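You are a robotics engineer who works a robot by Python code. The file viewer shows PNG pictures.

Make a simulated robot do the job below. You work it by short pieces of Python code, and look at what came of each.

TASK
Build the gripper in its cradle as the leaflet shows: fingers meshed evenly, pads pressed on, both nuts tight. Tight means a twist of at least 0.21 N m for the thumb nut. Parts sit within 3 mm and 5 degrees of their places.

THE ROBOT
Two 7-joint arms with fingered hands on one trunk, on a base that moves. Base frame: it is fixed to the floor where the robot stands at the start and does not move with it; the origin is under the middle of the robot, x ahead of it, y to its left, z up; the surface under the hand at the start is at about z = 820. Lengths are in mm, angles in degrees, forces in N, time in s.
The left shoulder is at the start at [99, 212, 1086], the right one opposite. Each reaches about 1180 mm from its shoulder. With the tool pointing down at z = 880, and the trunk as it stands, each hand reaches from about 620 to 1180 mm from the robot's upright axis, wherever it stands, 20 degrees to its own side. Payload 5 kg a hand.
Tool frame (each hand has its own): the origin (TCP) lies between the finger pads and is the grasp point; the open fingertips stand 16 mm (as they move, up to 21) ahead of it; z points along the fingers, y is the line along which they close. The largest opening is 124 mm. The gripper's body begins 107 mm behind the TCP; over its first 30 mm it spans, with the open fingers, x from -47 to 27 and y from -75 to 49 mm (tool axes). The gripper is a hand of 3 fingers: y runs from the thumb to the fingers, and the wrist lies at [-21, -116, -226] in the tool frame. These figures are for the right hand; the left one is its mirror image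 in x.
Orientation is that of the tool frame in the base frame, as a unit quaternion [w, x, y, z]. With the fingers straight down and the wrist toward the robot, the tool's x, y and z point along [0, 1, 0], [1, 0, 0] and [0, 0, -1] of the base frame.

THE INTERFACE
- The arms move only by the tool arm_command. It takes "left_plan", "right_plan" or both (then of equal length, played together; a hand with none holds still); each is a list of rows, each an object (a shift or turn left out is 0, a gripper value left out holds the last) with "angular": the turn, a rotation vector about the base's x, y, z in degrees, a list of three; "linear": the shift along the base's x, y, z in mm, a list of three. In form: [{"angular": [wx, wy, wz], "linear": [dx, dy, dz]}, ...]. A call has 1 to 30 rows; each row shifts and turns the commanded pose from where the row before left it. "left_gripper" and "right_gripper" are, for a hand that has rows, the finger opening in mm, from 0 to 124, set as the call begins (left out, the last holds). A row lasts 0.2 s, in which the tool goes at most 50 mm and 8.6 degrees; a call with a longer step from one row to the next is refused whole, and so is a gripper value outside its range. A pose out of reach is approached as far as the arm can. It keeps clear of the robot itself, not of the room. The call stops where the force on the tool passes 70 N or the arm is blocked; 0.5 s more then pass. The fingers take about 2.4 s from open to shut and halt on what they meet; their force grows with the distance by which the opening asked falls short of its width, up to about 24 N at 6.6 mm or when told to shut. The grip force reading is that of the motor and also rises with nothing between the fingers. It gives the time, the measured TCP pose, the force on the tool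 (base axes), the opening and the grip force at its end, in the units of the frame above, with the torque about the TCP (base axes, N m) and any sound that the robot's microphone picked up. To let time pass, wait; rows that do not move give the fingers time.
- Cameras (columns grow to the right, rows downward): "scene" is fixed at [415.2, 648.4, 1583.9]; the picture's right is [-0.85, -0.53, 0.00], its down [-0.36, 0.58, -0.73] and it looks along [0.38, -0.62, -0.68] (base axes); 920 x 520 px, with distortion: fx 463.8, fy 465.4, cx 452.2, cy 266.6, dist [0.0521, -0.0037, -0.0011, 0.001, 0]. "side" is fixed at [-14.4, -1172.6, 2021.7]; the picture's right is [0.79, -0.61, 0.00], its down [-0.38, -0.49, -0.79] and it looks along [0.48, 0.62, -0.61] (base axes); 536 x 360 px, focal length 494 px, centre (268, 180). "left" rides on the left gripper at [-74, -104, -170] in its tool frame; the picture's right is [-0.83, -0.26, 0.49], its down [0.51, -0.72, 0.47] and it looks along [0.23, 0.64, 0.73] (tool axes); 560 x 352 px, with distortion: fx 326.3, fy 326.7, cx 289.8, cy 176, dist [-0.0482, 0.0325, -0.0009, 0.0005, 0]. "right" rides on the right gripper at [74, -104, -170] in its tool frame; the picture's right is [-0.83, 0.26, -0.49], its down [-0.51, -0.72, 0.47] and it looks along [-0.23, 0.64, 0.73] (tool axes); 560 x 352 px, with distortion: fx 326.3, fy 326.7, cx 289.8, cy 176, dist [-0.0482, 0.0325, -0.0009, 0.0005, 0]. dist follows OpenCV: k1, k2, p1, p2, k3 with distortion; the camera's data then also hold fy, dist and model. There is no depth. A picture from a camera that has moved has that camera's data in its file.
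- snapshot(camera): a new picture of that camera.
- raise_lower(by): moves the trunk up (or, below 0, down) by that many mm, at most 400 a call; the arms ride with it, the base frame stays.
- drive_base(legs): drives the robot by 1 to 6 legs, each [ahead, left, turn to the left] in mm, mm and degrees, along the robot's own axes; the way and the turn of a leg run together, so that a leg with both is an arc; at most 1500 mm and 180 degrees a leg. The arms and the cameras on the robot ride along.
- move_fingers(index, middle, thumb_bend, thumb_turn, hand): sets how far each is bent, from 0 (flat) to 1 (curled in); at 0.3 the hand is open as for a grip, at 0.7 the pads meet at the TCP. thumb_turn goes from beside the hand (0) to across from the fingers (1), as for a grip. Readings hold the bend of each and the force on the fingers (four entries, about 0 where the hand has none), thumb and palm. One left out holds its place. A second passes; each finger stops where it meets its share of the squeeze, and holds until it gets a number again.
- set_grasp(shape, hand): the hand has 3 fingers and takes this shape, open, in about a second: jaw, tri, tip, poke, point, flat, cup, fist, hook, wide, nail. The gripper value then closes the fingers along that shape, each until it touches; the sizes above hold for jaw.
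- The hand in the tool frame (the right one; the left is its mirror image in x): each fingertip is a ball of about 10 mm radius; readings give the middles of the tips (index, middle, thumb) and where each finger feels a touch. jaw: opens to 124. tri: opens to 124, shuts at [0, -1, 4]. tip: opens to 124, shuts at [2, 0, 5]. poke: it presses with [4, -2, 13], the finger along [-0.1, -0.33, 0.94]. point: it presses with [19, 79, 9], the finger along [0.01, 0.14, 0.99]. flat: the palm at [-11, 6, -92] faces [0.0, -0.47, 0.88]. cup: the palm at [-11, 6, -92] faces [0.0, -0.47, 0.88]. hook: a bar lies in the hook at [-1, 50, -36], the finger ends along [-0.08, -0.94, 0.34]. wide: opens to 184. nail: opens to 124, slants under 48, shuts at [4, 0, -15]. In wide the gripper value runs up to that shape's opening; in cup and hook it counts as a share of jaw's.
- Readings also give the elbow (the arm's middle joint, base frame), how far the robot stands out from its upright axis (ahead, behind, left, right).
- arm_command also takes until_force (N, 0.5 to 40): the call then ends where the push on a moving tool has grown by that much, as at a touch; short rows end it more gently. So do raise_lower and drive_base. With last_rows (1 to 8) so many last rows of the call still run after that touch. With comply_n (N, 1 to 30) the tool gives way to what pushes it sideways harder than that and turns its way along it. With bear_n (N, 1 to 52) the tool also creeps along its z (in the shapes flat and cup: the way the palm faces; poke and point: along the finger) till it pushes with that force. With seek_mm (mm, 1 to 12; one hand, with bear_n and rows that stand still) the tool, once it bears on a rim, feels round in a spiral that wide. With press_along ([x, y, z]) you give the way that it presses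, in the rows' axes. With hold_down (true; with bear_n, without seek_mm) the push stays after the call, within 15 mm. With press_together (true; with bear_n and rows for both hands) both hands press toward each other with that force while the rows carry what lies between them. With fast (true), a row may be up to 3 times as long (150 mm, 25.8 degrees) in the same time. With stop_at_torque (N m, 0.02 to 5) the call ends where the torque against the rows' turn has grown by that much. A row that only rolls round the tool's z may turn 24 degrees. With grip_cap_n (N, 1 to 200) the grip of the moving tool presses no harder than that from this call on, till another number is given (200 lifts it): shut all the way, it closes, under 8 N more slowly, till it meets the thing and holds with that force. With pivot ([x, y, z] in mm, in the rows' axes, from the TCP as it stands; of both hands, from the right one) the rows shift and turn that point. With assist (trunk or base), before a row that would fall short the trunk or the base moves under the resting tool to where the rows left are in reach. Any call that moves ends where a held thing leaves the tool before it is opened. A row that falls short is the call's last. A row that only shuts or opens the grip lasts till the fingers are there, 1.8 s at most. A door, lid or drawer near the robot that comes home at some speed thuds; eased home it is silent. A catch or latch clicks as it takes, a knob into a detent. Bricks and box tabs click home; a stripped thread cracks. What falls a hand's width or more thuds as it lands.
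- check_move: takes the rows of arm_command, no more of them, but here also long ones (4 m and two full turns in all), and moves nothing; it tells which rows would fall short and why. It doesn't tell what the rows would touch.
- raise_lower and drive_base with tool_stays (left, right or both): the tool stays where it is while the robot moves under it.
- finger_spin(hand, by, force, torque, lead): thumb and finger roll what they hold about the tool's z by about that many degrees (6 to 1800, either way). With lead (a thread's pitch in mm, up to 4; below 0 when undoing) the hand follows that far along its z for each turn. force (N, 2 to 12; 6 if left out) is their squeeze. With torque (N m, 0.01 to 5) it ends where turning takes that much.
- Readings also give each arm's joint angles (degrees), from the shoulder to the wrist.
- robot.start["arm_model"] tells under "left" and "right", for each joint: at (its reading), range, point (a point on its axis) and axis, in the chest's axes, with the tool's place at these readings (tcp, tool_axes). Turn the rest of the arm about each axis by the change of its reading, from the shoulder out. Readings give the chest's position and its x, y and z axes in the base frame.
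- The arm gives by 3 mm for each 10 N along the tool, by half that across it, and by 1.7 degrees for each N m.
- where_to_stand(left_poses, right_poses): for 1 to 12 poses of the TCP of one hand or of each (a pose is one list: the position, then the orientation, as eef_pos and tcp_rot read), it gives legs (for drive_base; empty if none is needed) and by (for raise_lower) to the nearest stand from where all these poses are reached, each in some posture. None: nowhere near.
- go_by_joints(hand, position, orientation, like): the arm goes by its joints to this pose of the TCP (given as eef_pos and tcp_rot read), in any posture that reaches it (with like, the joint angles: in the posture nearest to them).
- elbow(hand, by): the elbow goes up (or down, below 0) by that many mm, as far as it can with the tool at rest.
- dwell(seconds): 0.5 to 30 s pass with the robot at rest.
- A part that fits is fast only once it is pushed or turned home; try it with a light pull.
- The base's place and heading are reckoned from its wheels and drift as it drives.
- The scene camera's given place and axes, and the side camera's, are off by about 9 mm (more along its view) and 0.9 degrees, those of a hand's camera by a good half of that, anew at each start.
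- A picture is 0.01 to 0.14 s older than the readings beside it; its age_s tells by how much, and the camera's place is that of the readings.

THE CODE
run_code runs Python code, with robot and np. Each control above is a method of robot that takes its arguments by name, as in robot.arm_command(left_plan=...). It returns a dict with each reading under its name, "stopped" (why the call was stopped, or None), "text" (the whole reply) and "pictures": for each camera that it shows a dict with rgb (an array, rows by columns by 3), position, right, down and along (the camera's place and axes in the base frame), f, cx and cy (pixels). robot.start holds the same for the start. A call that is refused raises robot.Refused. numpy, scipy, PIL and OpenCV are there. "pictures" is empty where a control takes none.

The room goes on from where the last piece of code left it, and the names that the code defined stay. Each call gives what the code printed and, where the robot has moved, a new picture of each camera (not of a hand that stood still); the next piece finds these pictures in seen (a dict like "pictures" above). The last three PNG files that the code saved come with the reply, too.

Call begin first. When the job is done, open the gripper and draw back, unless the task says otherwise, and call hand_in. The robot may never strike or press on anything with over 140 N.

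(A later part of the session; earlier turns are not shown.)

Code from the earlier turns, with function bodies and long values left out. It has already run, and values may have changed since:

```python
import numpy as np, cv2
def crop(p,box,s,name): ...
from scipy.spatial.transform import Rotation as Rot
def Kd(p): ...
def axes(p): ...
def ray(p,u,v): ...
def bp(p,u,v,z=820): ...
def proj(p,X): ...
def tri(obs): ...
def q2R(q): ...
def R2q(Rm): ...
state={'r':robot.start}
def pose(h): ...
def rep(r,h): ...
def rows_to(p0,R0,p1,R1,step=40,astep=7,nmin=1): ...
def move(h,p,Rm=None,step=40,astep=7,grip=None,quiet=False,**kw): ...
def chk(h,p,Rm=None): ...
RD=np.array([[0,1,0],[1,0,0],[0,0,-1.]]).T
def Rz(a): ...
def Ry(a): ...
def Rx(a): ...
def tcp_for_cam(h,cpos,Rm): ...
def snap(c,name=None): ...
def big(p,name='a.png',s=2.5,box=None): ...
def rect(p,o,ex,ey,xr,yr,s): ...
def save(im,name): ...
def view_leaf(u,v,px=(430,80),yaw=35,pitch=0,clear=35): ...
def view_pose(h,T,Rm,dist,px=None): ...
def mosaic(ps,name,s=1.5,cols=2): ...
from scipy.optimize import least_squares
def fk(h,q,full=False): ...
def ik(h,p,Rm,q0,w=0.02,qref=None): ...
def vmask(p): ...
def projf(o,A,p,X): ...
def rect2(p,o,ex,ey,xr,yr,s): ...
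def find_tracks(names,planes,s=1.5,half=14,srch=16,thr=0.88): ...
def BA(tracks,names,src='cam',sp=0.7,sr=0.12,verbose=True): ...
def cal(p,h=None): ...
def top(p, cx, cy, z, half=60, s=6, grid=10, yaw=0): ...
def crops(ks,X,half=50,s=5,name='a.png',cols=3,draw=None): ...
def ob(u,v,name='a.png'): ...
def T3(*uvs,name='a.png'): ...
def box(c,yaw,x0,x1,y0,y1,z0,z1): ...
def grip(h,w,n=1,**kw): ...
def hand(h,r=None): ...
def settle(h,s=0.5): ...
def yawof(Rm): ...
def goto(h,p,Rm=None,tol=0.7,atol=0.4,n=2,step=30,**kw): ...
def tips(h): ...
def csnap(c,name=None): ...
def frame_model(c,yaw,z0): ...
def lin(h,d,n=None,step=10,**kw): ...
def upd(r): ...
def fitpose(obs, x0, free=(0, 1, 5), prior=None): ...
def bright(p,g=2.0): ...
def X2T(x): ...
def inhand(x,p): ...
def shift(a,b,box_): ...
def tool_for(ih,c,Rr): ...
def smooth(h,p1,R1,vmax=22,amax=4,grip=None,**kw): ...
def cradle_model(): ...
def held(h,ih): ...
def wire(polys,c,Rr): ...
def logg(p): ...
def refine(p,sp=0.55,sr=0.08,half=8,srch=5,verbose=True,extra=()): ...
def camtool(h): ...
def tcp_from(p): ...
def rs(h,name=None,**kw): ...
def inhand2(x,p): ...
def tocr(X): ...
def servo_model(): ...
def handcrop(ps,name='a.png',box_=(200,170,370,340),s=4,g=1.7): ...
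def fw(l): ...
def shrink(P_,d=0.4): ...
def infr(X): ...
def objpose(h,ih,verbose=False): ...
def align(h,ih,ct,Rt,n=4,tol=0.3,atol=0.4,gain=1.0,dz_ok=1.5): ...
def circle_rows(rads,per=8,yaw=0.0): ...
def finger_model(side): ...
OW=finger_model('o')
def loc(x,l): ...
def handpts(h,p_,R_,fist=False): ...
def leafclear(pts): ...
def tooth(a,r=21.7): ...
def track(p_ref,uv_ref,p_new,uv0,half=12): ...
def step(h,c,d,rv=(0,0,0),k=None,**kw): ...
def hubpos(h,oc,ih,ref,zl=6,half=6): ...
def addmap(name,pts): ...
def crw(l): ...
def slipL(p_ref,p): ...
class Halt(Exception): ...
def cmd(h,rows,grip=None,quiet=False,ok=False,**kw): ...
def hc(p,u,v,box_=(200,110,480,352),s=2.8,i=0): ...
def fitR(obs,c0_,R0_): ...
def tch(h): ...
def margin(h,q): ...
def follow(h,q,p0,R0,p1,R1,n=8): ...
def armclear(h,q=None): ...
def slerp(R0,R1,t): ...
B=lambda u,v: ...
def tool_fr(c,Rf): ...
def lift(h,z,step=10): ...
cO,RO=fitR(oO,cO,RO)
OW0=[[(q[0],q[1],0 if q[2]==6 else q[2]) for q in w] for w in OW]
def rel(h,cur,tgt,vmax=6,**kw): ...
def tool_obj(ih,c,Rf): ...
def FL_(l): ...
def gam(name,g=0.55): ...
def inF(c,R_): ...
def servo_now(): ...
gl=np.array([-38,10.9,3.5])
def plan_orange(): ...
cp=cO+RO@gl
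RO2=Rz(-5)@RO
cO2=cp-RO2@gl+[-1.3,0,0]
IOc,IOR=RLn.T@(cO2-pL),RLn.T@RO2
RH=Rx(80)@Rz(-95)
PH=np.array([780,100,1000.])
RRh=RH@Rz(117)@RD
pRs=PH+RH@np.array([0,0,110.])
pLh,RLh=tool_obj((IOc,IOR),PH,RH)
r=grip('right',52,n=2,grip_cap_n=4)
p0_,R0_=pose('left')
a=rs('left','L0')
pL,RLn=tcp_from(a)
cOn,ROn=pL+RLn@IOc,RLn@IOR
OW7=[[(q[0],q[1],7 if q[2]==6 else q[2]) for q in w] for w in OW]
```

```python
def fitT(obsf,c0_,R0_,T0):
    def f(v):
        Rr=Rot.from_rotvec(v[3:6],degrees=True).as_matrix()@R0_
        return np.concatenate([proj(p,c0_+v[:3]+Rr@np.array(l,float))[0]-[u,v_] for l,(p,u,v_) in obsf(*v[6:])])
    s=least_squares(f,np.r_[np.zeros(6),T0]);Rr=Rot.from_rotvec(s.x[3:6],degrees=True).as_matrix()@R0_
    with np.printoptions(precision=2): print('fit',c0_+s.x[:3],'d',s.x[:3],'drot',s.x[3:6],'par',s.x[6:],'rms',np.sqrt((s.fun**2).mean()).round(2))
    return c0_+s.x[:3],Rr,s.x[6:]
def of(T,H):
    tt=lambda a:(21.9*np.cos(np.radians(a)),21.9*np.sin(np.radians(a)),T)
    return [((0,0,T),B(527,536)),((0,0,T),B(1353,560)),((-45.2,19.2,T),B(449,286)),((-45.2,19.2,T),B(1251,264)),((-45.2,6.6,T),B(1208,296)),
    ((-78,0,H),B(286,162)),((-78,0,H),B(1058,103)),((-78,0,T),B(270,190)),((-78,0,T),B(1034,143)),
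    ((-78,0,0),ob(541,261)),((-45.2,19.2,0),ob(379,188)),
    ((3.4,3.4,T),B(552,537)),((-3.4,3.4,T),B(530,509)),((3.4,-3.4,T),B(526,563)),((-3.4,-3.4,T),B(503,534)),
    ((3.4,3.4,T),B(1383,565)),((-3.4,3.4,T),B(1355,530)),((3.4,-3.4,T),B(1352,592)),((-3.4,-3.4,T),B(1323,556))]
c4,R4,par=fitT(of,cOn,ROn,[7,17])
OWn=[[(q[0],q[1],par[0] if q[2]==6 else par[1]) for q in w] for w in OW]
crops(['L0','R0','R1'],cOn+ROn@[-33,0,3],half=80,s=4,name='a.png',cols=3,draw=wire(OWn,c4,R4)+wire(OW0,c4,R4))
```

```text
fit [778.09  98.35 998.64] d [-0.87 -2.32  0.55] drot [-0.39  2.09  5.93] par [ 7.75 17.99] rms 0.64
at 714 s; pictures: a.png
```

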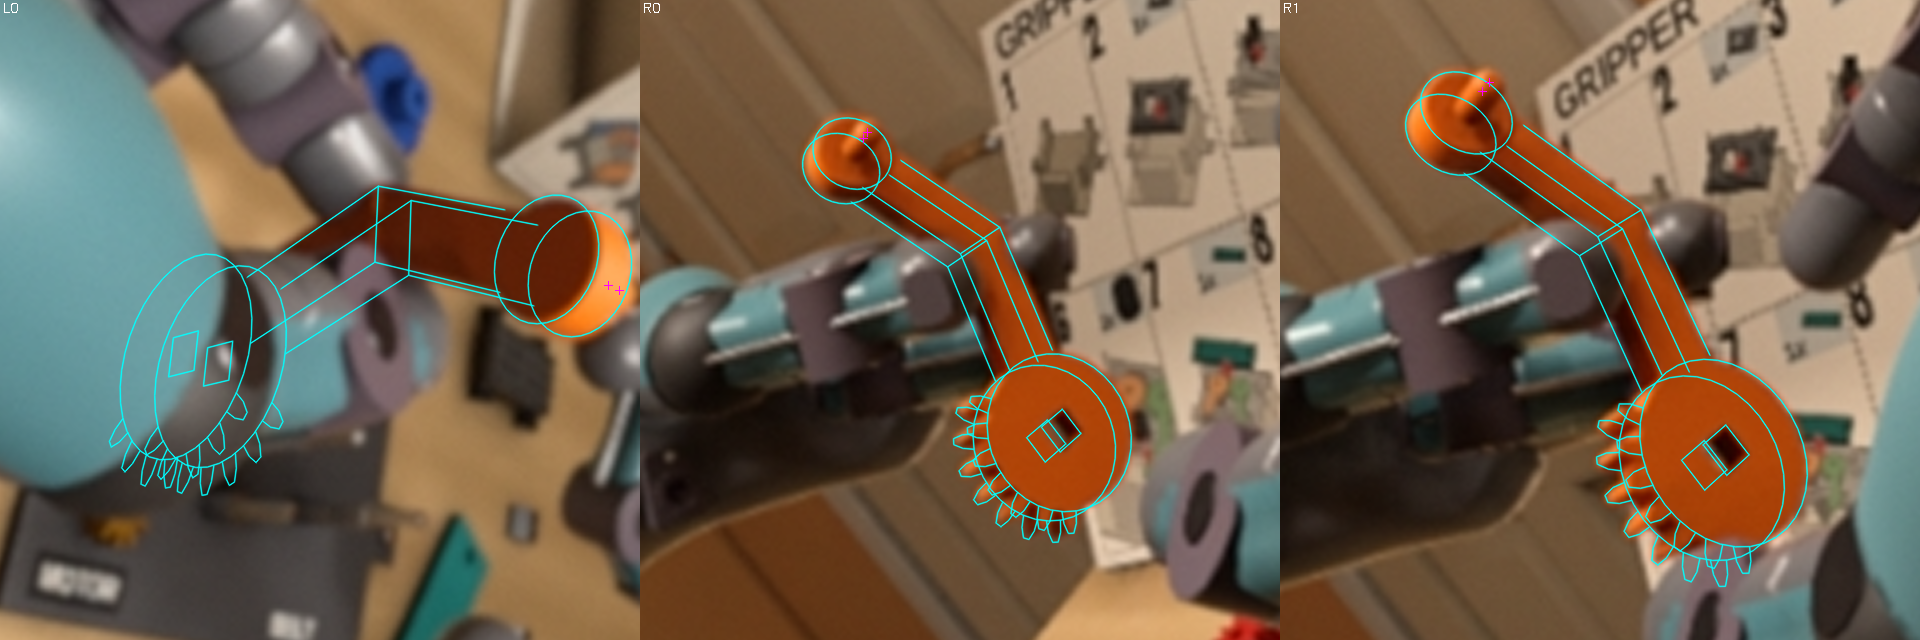

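```python
IOc,IOR=RLn.T@(c4-pL),RLn.T@R4
RRh=R4@Rz(117)@Ry(-1.8)@RD
dl=Rz(117)@np.array([1.,0,0])
pRh=c4+R4@(-1.9*dl+[0,0,4])-RRh@np.array([0.7,0,4.2])
r=grip('right',48,n=2,grip_cap_n=4)
smooth('right',pRh+R4@[0,0,18],RRh,vmax=6,amax=1.5,quiet=True,until_force=1.5)
goto('right',pRh,RRh,n=2,step=3);print(tch('right'),tch('left'));hand('right')
b=csnap('right','R1');a=rs('left','L0')
crops(['L0','R1'],c4+R4@[-20,0,3],half=80,s=5,name='b.png',cols=3,draw=wire(OWn,c4,R4))
```

```text
right at [776.5  90.  999.1] err [-0.83  0.09  0.34] aerr [-0.09  0.17  0.18] F [0.9 0.4 0.2] it 2
None [[-1.8, 5.7, 4.5], None, [-1.1, -6.2, 4.0]]
tip w 47.4 gf 0.0 tips [[1.2, 33.3, 5.1], [-12.4, -4.6, -56.6], [-0.4, -35.7, 4.4]] ff [0.0, 0.0, 0.0, 0.0, 0.0, 0.1] bend [0.54, 0.93, 0.55, 1.0] {}
refine left 28 pts med 0.23 [-0.41  0.18 -0.13 -0.05  0.02 -0.02]
at 721 s; pictures: scene, right, side, b.png
```

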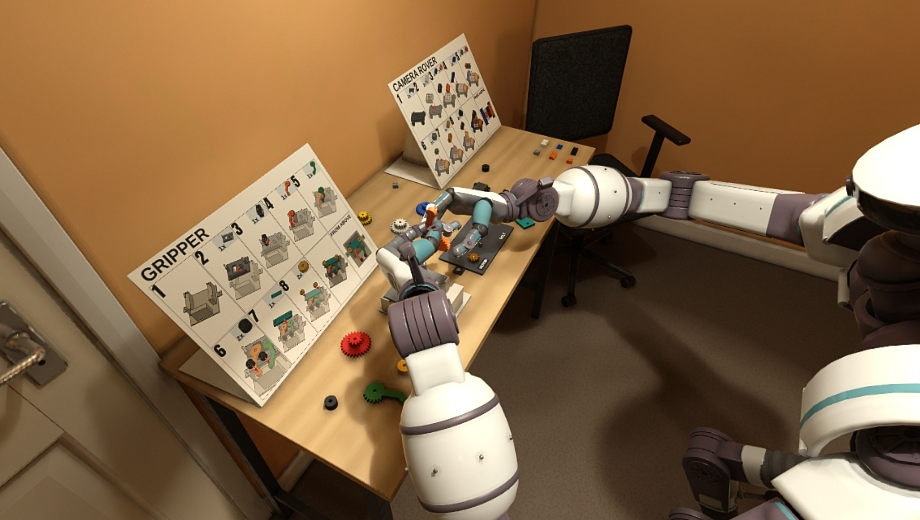

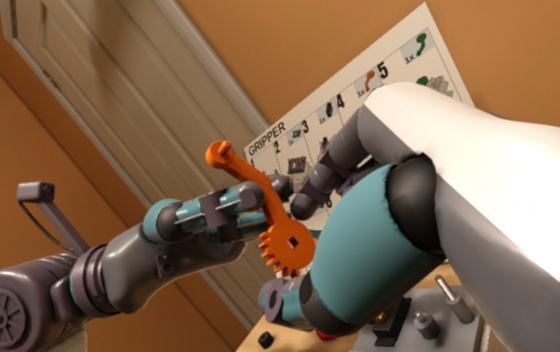

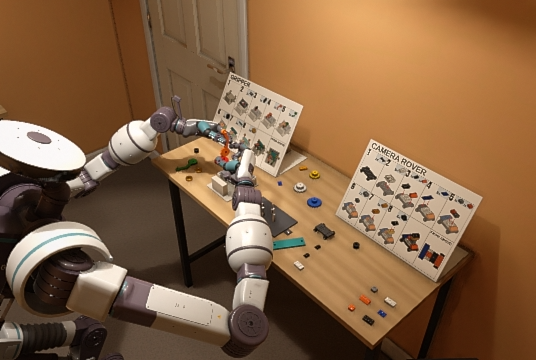

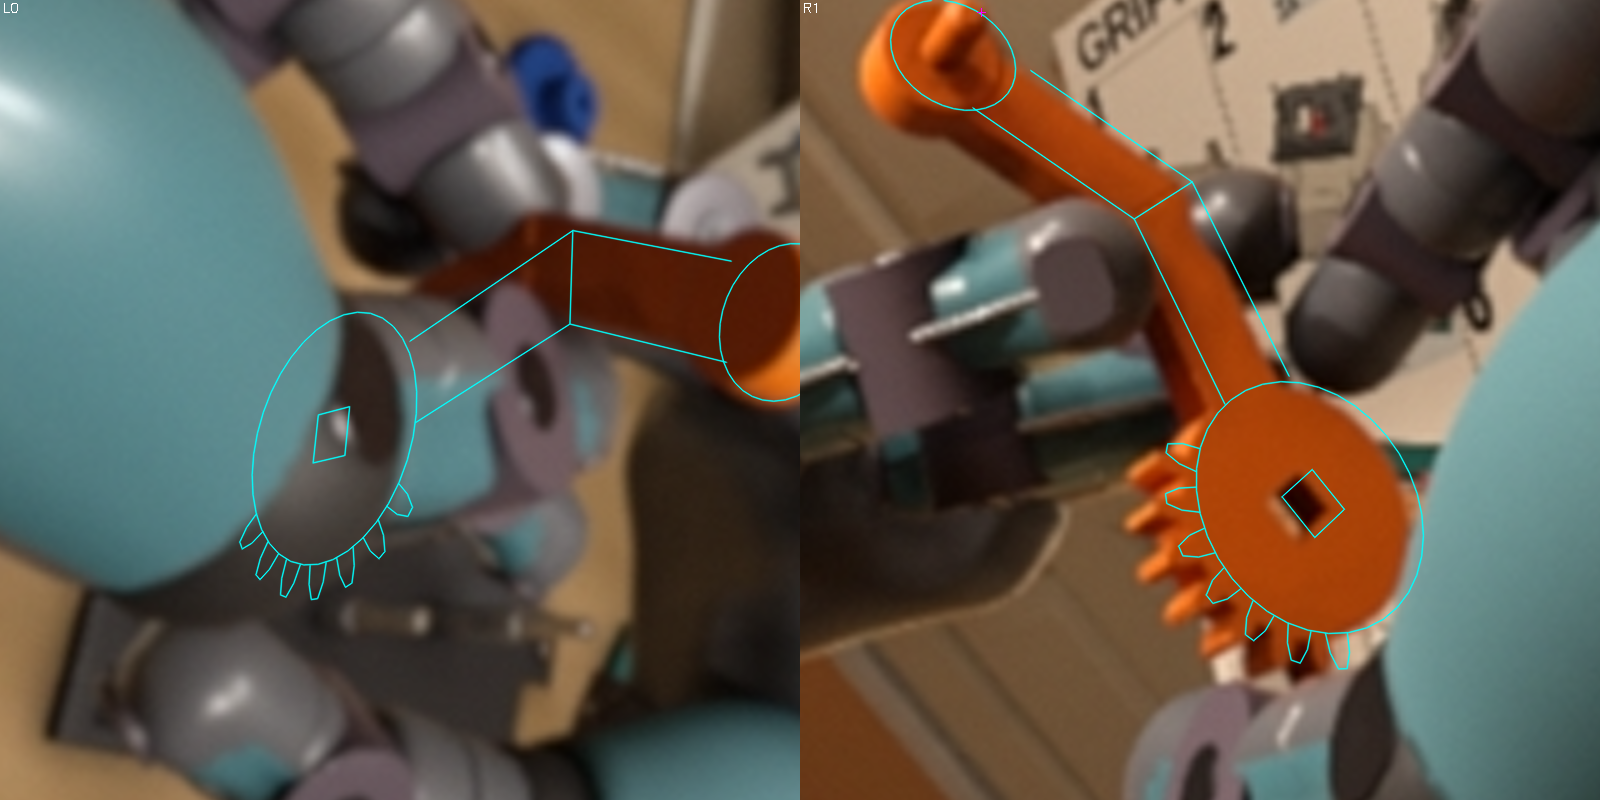

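```python
T=7.9
oR=[((3.4,3.4,T),B(1332,509)),((-3.4,3.4,T),B(1300,473)),((3.4,-3.4,T),B(1302,540)),((-3.4,-3.4,T),B(1268,500)),((-78,0,T),B(942,58)),((-45.2,19.2,T),B(1183,183))]
c5,R5=fitR(oR,c4,R4)
pR,RRn=pose('right')
def ft(v): return np.concatenate([proj(p,c4+v+R4@np.array(l,float))[0]-[u,v_] for l,(p,u,v_) in oR])
s=least_squares(ft,np.zeros(3));print('shift in tool axes',RRn.T@s.x,np.sqrt((s.fun**2).mean()))
print('hub in tool',RRn.T@(c4+s.x+R4@[0,0,4]-pR),'wanted',RRh.T@(c4+R4@[0,0,4]-pRh))
crops(['L0'],c4+R4@[-5,0,3],half=110,s=4,name='a.png',cols=3,draw=[[t] for t in tips('right')]+[[t] for t in tips('left')]+[[t-s.x] for t in tips('right')])
```

```text
fit [777.76 100.36 999.02] drot [-0.03 -0.66 -2.26] rms 0.17
shift in tool axes [ 1.  -0.5  1.4] 0.25371644926267933
hub in tool [1.1 2.1 5.5] wanted [0.7 1.9 4.3]
at 721 s; pictures: a.png
```

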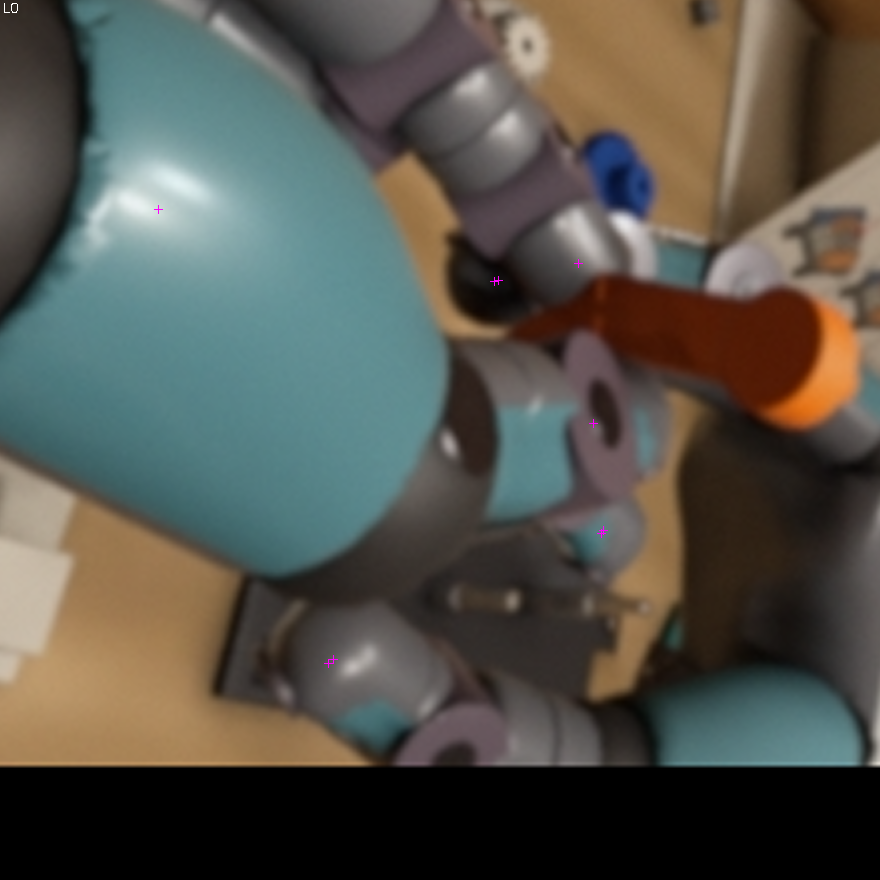

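```python
r=lin('right',RRn@np.array([0.4,0.2,1.2]),n=1,quiet=True);settle('right')
r=grip('right',0,n=5,grip_cap_n=4);r=settle('right');hand('right');print(r['right_mean force'],r['left_mean force'])
r=grip('right',0,n=3,grip_cap_n=9);r=settle('right');hand('right');hand('left');print(r['right_mean force'],r['left_mean force'])
b=csnap('right','R2');a=rs('left','L0')
crops(['R1','R2'],c4+R4@[-20,0,3],half=80,s=5,name='b.png',cols=3,draw=wire(OWn,c4,R4))
```

```text
tip w 32.7 gf 3.8 tips [[1.4, 27.0, 5.3], [-12.3, -3.5, -65.5], [0.3, -28.4, 3.7]] ff [4.1, 0.1, 0.0, 0.0, 4.1, 0.0] bend [0.58, 0.98, 0.59, 1.0] {'right_touch': [[1.6, 19.4, 5.6], None, [0.3, -18.9, 3.8]]}
[0.15, -0.29, -0.16] [-0.53, -0.13, -0.14]
tip w 33.1 gf 8.6 tips [[1.6, 25.6, 4.5], [-13.0, -2.7, -71.2], [0.4, -27.5, 3.2]] ff [9.8, 0.0, 0.0, 0.0, 9.9, 0.0] bend [0.59, 1.0, 0.59, 1.0] {'right_touch': [[3.8, 18.6, 5.2], None, [-0.4, -18.7, 2.8]]}
tip w 7.9 gf 9.9 tips [[-2.9, 13.5, 4.5], [13.3, -2.1, -71.3], [0.7, -15.3, 2.2]] ff [8.8, 0.1, 0.1, 0.1, 9.4, 0.0] bend [0.67, 1.0, 0.67, 1.0] {'left_touch': [[-1.5, 6.0, 4.7], None, [-2.1, -7.3, 4.1]]}
[0.45, -0.27, 0.37] [-0.16, -0.08, 0.11]
refine left 29 pts med 0.25 [-0.42  0.15 -0.12 -0.05  0.03 -0.02]
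at 725 s; pictures: scene, right, side, b.png
```

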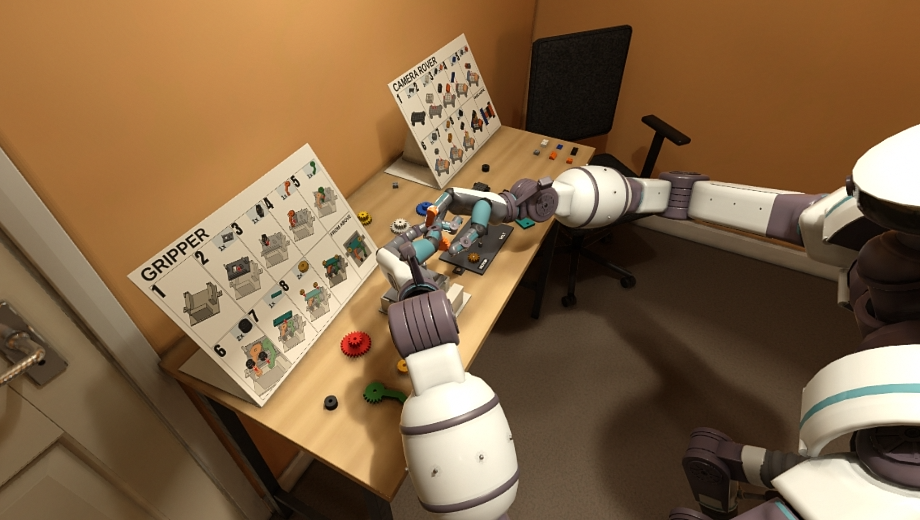

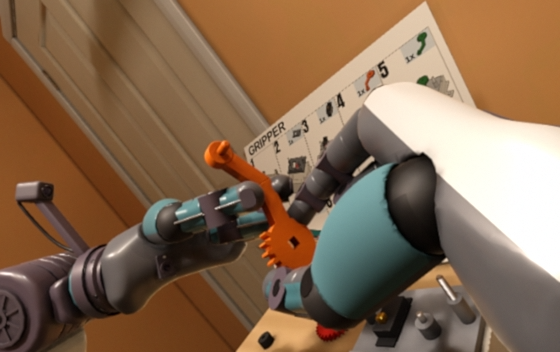

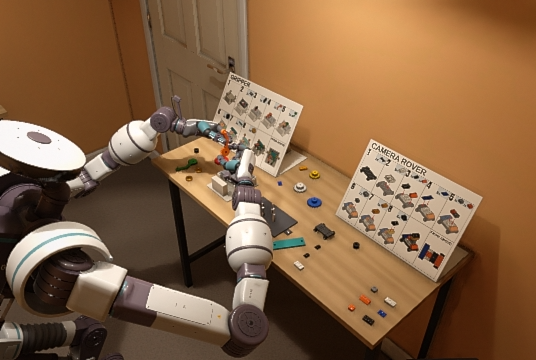

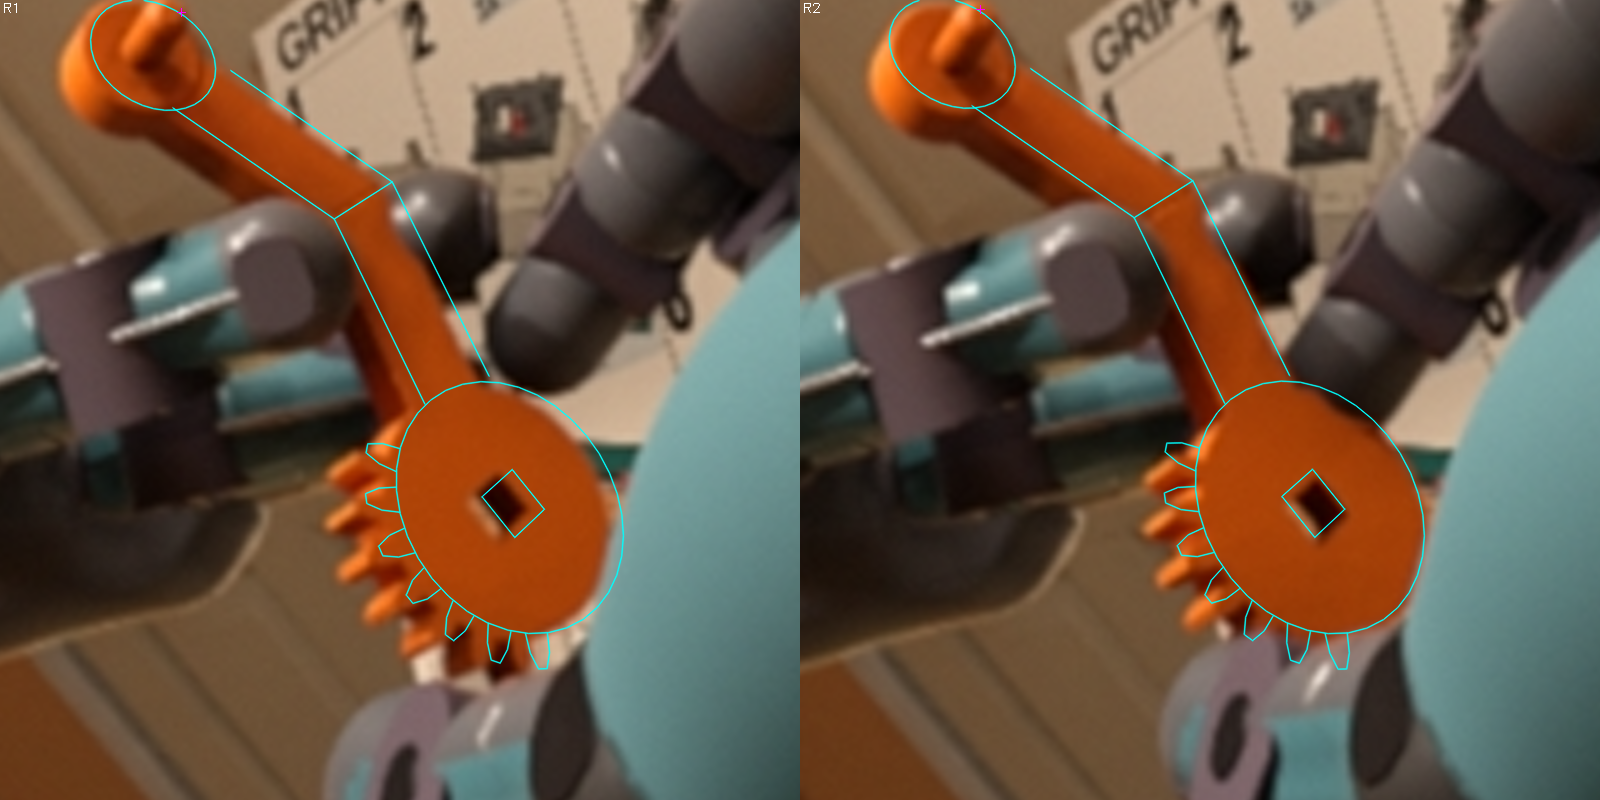

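```python
for i in range(2): r=settle('right');print(tch('right'))
r=grip('left',18,n=3,ok=True);r=settle('right',1);hand('right');hand('left')
r=grip('left',26,n=2,ok=True);r=settle('right',1);hand('right')
b=csnap('right','R3');a=rs('left','L0')
crops(['R2','R3'],c4+R4@[-25,0,3],half=80,s=5,name='b.png',cols=3,draw=wire(OWn,c4,R4))
```

```text
[[3.0, 19.0, 4.5], None, [-0.1, -18.9, 2.7]]
[[2.8, 19.2, 5.3], None, [0.6, -19.1, 3.0]]
tip w 33.3 gf 9.0 tips [[1.6, 25.6, 4.5], [-13.0, -2.7, -71.2], [1.6, -27.5, 3.8]] ff [9.0, 0.0, 0.0, 0.0, 9.4, 0.0] bend [0.59, 1.0, 0.59, 1.0] {'right_touch': [[3.3, 18.9, 5.4], None, [0.4, -19.7, 3.3]]}
tip w 17.3 gf 0.1 tips [[-2.3, 18.0, 4.6], [12.4, -3.6, -56.1], [-0.1, -19.6, 3.9]] ff [0.0, 0.0, 0.1, 0.0, 0.1, 0.0] bend [0.63, 0.93, 0.64, 1.0] {}
tip w 33.4 gf 9.5 tips [[1.6, 25.6, 4.5], [-13.0, -2.7, -71.2], [0.9, -27.5, 3.7]] ff [9.2, 0.1, 0.0, 0.0, 9.5, 0.0] bend [0.59, 1.0, 0.59, 1.0] {'right_touch': [[3.7, 19.2, 5.5], None, [1.5, -19.3, 2.6]]}
refine left 29 pts med 0.26 [-0.39  0.18 -0.12 -0.04  0.02 -0.02]
at 731 s; pictures: scene, left, side, b.png
```

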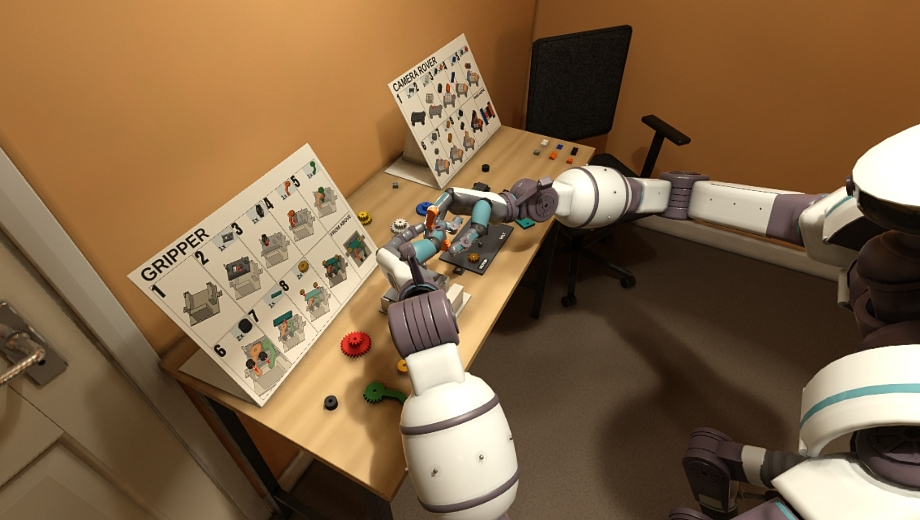

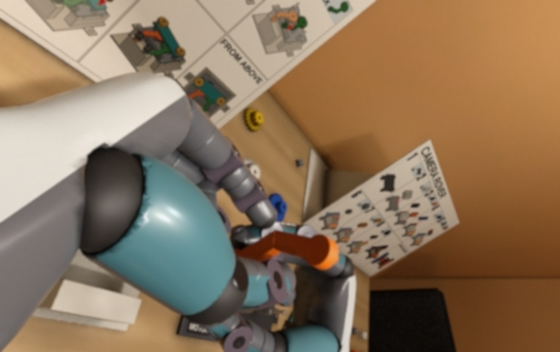

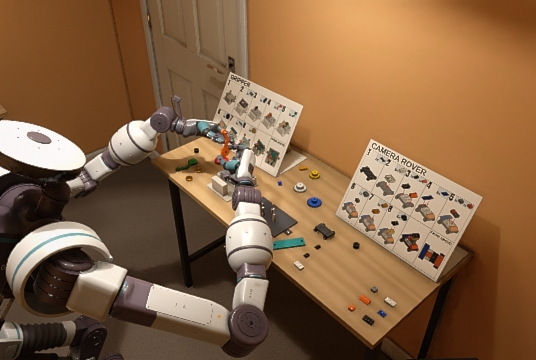

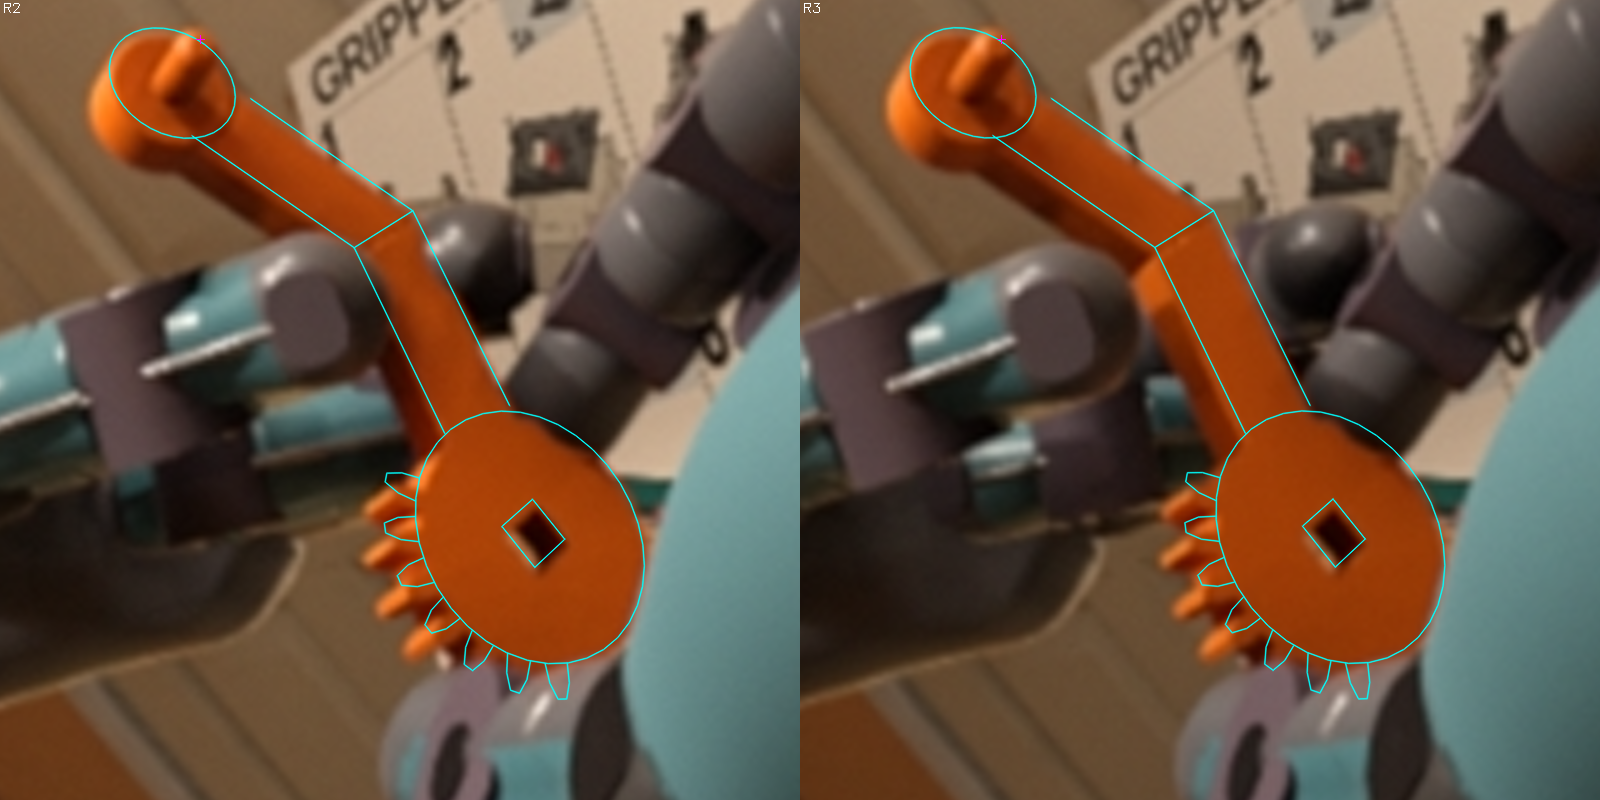

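```python
pR,RRn=pose('right');IOc,IOR=RRn.T@(c4-pR),RRn.T@R4;print(IOc)
p,Rm=pose('left')
smooth('left',p-Rm[:,2]*60,Rm,vmax=6,quiet=True);print(tch('right'),pose('left')[0])
p0_,R0_=pose('left');pT=np.array([720,300,1000.]);RT=Rz(5)@RD
for t in (0.5,1.0):
    smooth('left',p0_+(pT-p0_)*t,slerp(R0_,RT,t),vmax=20,amax=4,quiet=True)
print(armclear('left'),state['r']['left_joint angles'])
r=upd(robot.set_grasp(shape='fist',hand='left'))
pT,RT=tool_obj((IOc,IOR),FL_([-5.4,20.2,85]),Rz(3.7));chk('right',pT,RT)
p0_,R0_=pose('right')
for t,tp in ((0.33,0.05),(0.66,0.4),(1.0,1.0)):
    smooth('right',p0_+(pT-p0_)*tp,slerp(R0_,RT,t),vmax=10,amax=3,quiet=True)
    print(armclear('right'),state['r']['right_joint angles'],tch('right'))
    if tch('right') is None: raise Halt('lost')
```

```text
[1.1 0.4 7.8]
[[2.3, 18.4, 5.1], None, [0.1, -20.0, 2.5]] [ 787.1  167.4 1035.8]
(np.float64(323.0), array([364., 603., 996.]), array([ 604.,  311., 1227.]), np.float64(1014.0)) [102.3, 57.5, -40.3, 118.5, 60.0, -99.8, 49.1]
every row is in reach
right fingertips at the last pose, as now bent (base frame): [[811.0, 150.0, 945.0], [840.0, 130.0, 1020.0], [840.0, 104.0, 944.0]]
(np.float64(134.0), array([ 482., -408.,  869.]), array([ 806., -157., 1039.]), np.float64(940.0)) [93.7, 27.2, -43.9, 88.6, 117.3, -52.4, -11.1] [[3.1, 19.7, 4.5], None, [1.0, -20.9, 3.2]]
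(np.float64(179.0), array([ 550., -323.,  958.]), array([ 889.,  -87., 1118.]), np.float64(950.0)) [107.7, 16.7, -49.5, 69.1, 115.5, -81.1, -39.3] [[3.3, 19.6, 5.6], None, [0.7, -19.9, 2.5]]
(np.float64(239.0), array([ 578., -234., 1039.]), array([ 907.,   32., 1171.]), np.float64(960.0)) [119.1, 6.3, -59.8, 55.8, 104.2, -97.1, -68.4] [[2.8, 19.5, 5.3], None, [0.8, -19.9, 3.9]]
at 756 s; pictures: scene, right, left, side
```

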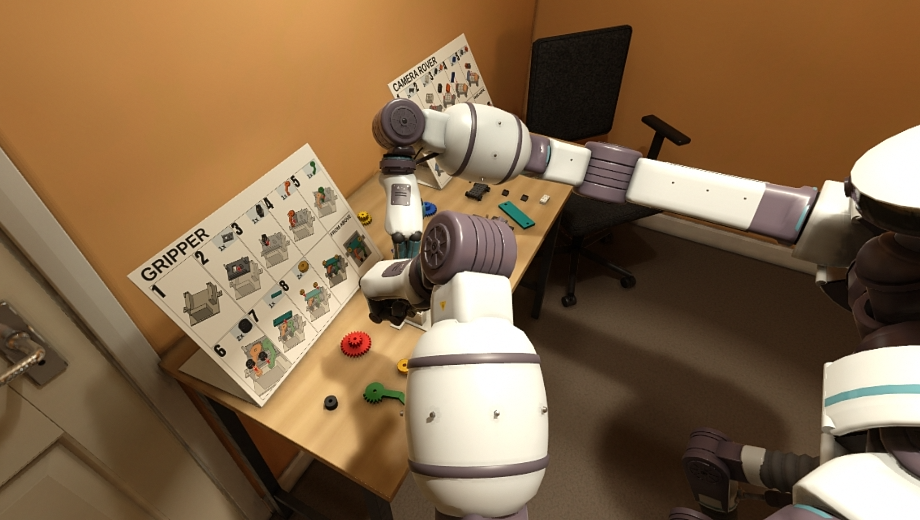

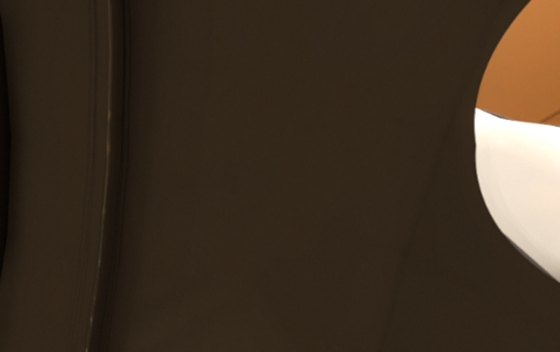

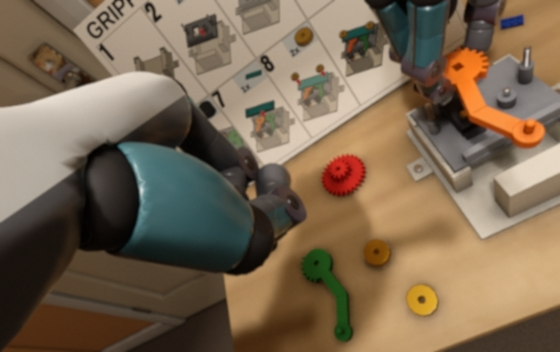

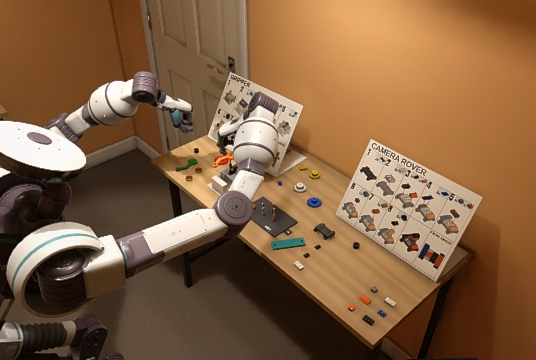

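```python
print(state['r']['right_force'])
r=upd(robot.elbow(hand='right',by=110));print(r['stopped'],armclear('right'),r['right_joint angles'],tch('right'),pose('right')[0])
pv=np.array([700,255,895.]);Rv=Rz(5)@RD
smooth('left',pv,Rv,vmax=12,amax=3,quiet=True);settle('left')
a=rs('left','L0');b=rs('right','R0')
pR,RRn=tcp_from(b);cOn,ROn=pR+RRn@IOc,RRn@IOR
crops(['L0','R0'],cOn+ROn@[-25,0,-15],half=100,s=4,name='b.png',cols=3,draw=wire(OWn,cOn,ROn))
```

```text
[-0.1, 1.0, -0.4]
None (np.float64(335.0), array([ 572., -258., 1149.]), array([ 906.,   33., 1170.]), np.float64(959.0)) [134.4, 9.9, -94.3, 55.8, 135.6, -82.0, -77.0] [[2.7, 19.1, 4.9], None, [0.9, -20.0, 4.8]] [827.1 126.4 947.9]
refine left 31 pts med 0.54 [ 0.01 -0.21  0.08 -0.06 -0.    0.04]
refine right 23 pts med 0.23 [ 0.72 -0.12  0.17  0.02 -0.07 -0.07]
at 762 s; pictures: scene, left, side, b.png
```

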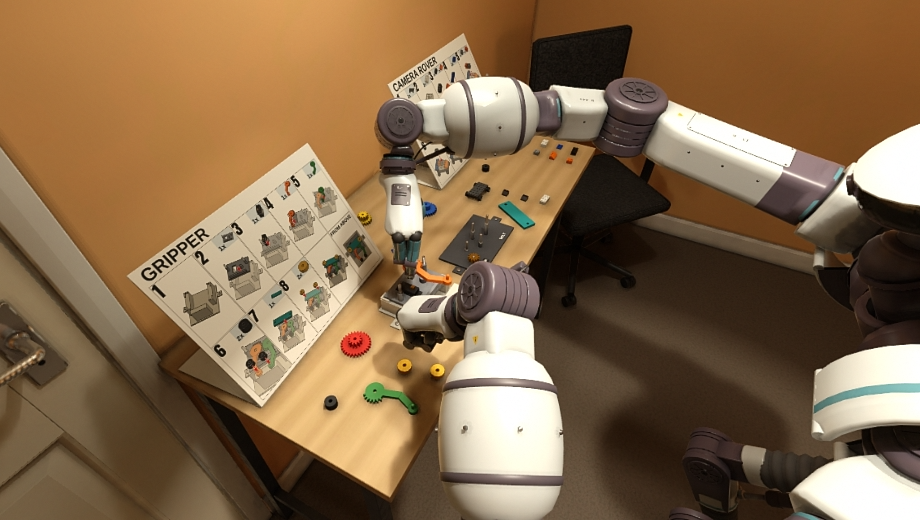

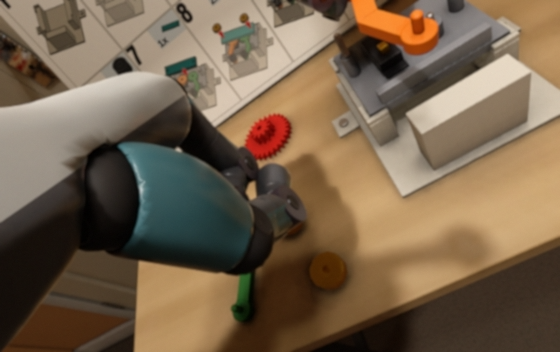

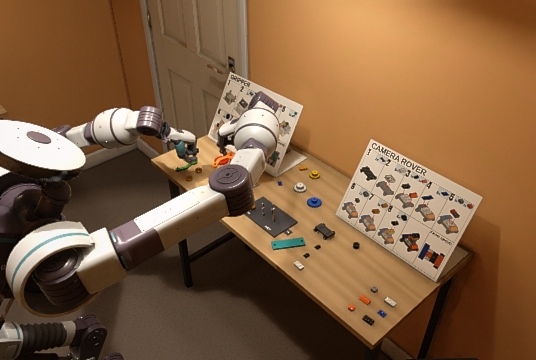

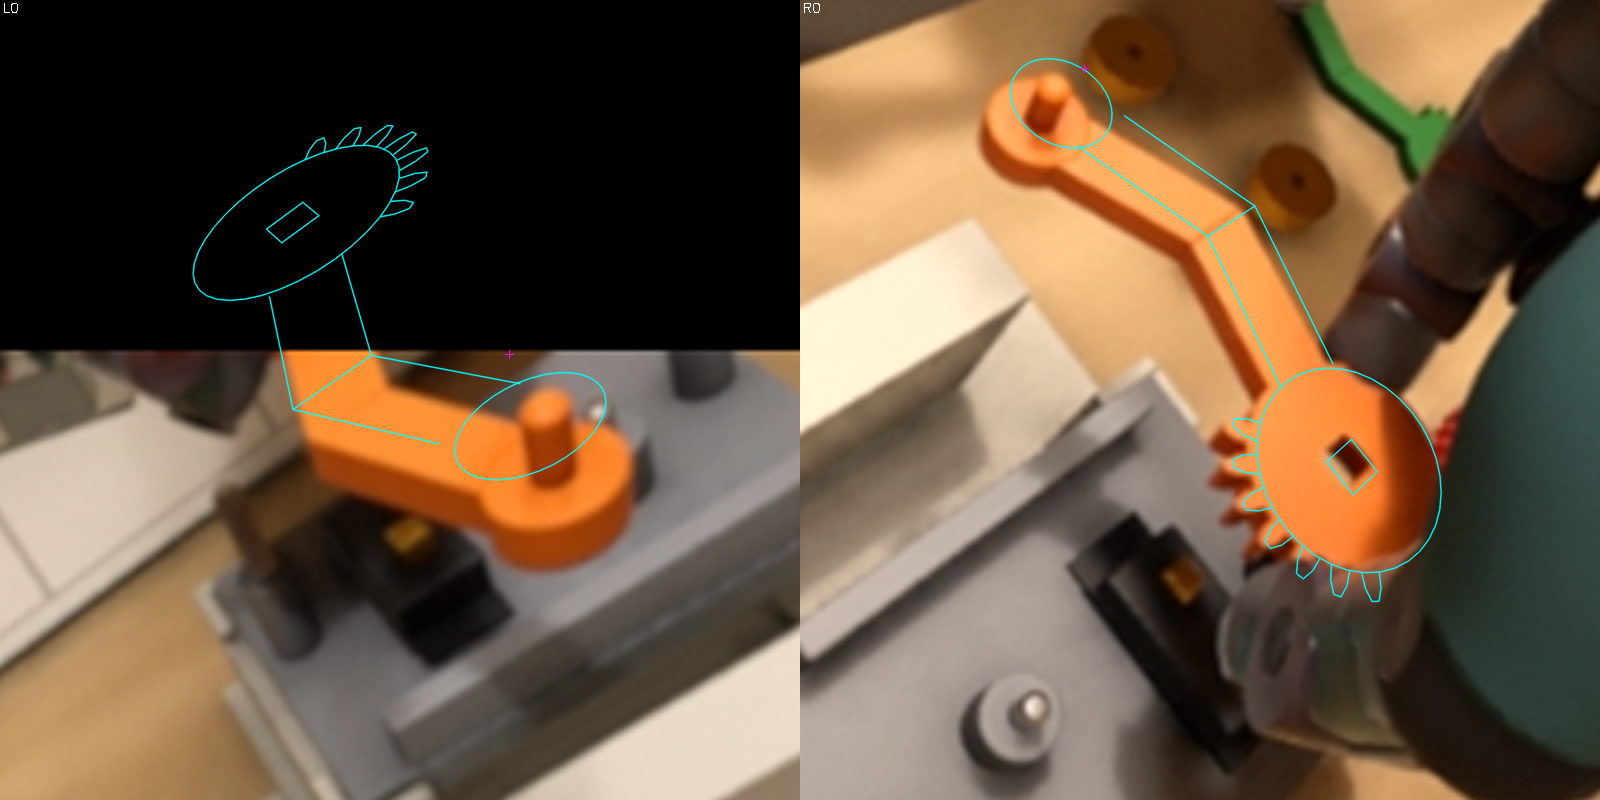

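```python
smooth('left',[725,250,905],Rz(0)@Ry(-12)@RD,vmax=8,amax=2,quiet=True);settle('left')
a=rs('left','L0');b=rs('right','R0')
sh=FL_([-5.4,20.2,25])
sq=[[FL_([-5.4+x,20.2+y,z]) for x,y in((-3.2,-3.2),(3.2,-3.2),(3.2,3.2),(-3.2,3.2),(-3.2,-3.2))] for z in (25,)]
crops(['L0','R0'],sh,half=25,s=12,name='a.png',cols=3,draw=sq);gam('a.png',0.7)
smooth('right',pose('right')[0]+[0,0,-42],pose('right')[1],vmax=6,quiet=True,until_force=1.5);settle('right')
a=rs('left','L1');b=rs('right','R1')
pR,RRn=tcp_from(b);cOn,ROn=pR+RRn@IOc,RRn@IOR
crops(['L1','R1'],cOn+ROn@[-33,0,0],half=80,s=5,name='b.png',cols=3)
```

```text
refine left 17 pts med 0.54 [-0.17  0.01  0.35  0.01 -0.    0.04]
refine right 23 pts med 0.21 [ 0.72 -0.12  0.16  0.02 -0.07 -0.07]
refine left 20 pts med 0.57 [-0.15  0.17  0.39 -0.   -0.02  0.06]
refine right 15 pts med 0.29 [ 0.62 -1.05 -0.05 -0.07 -0.07 -0.05]
at 768 s; pictures: scene, right, left, side, a.png, b.png
```

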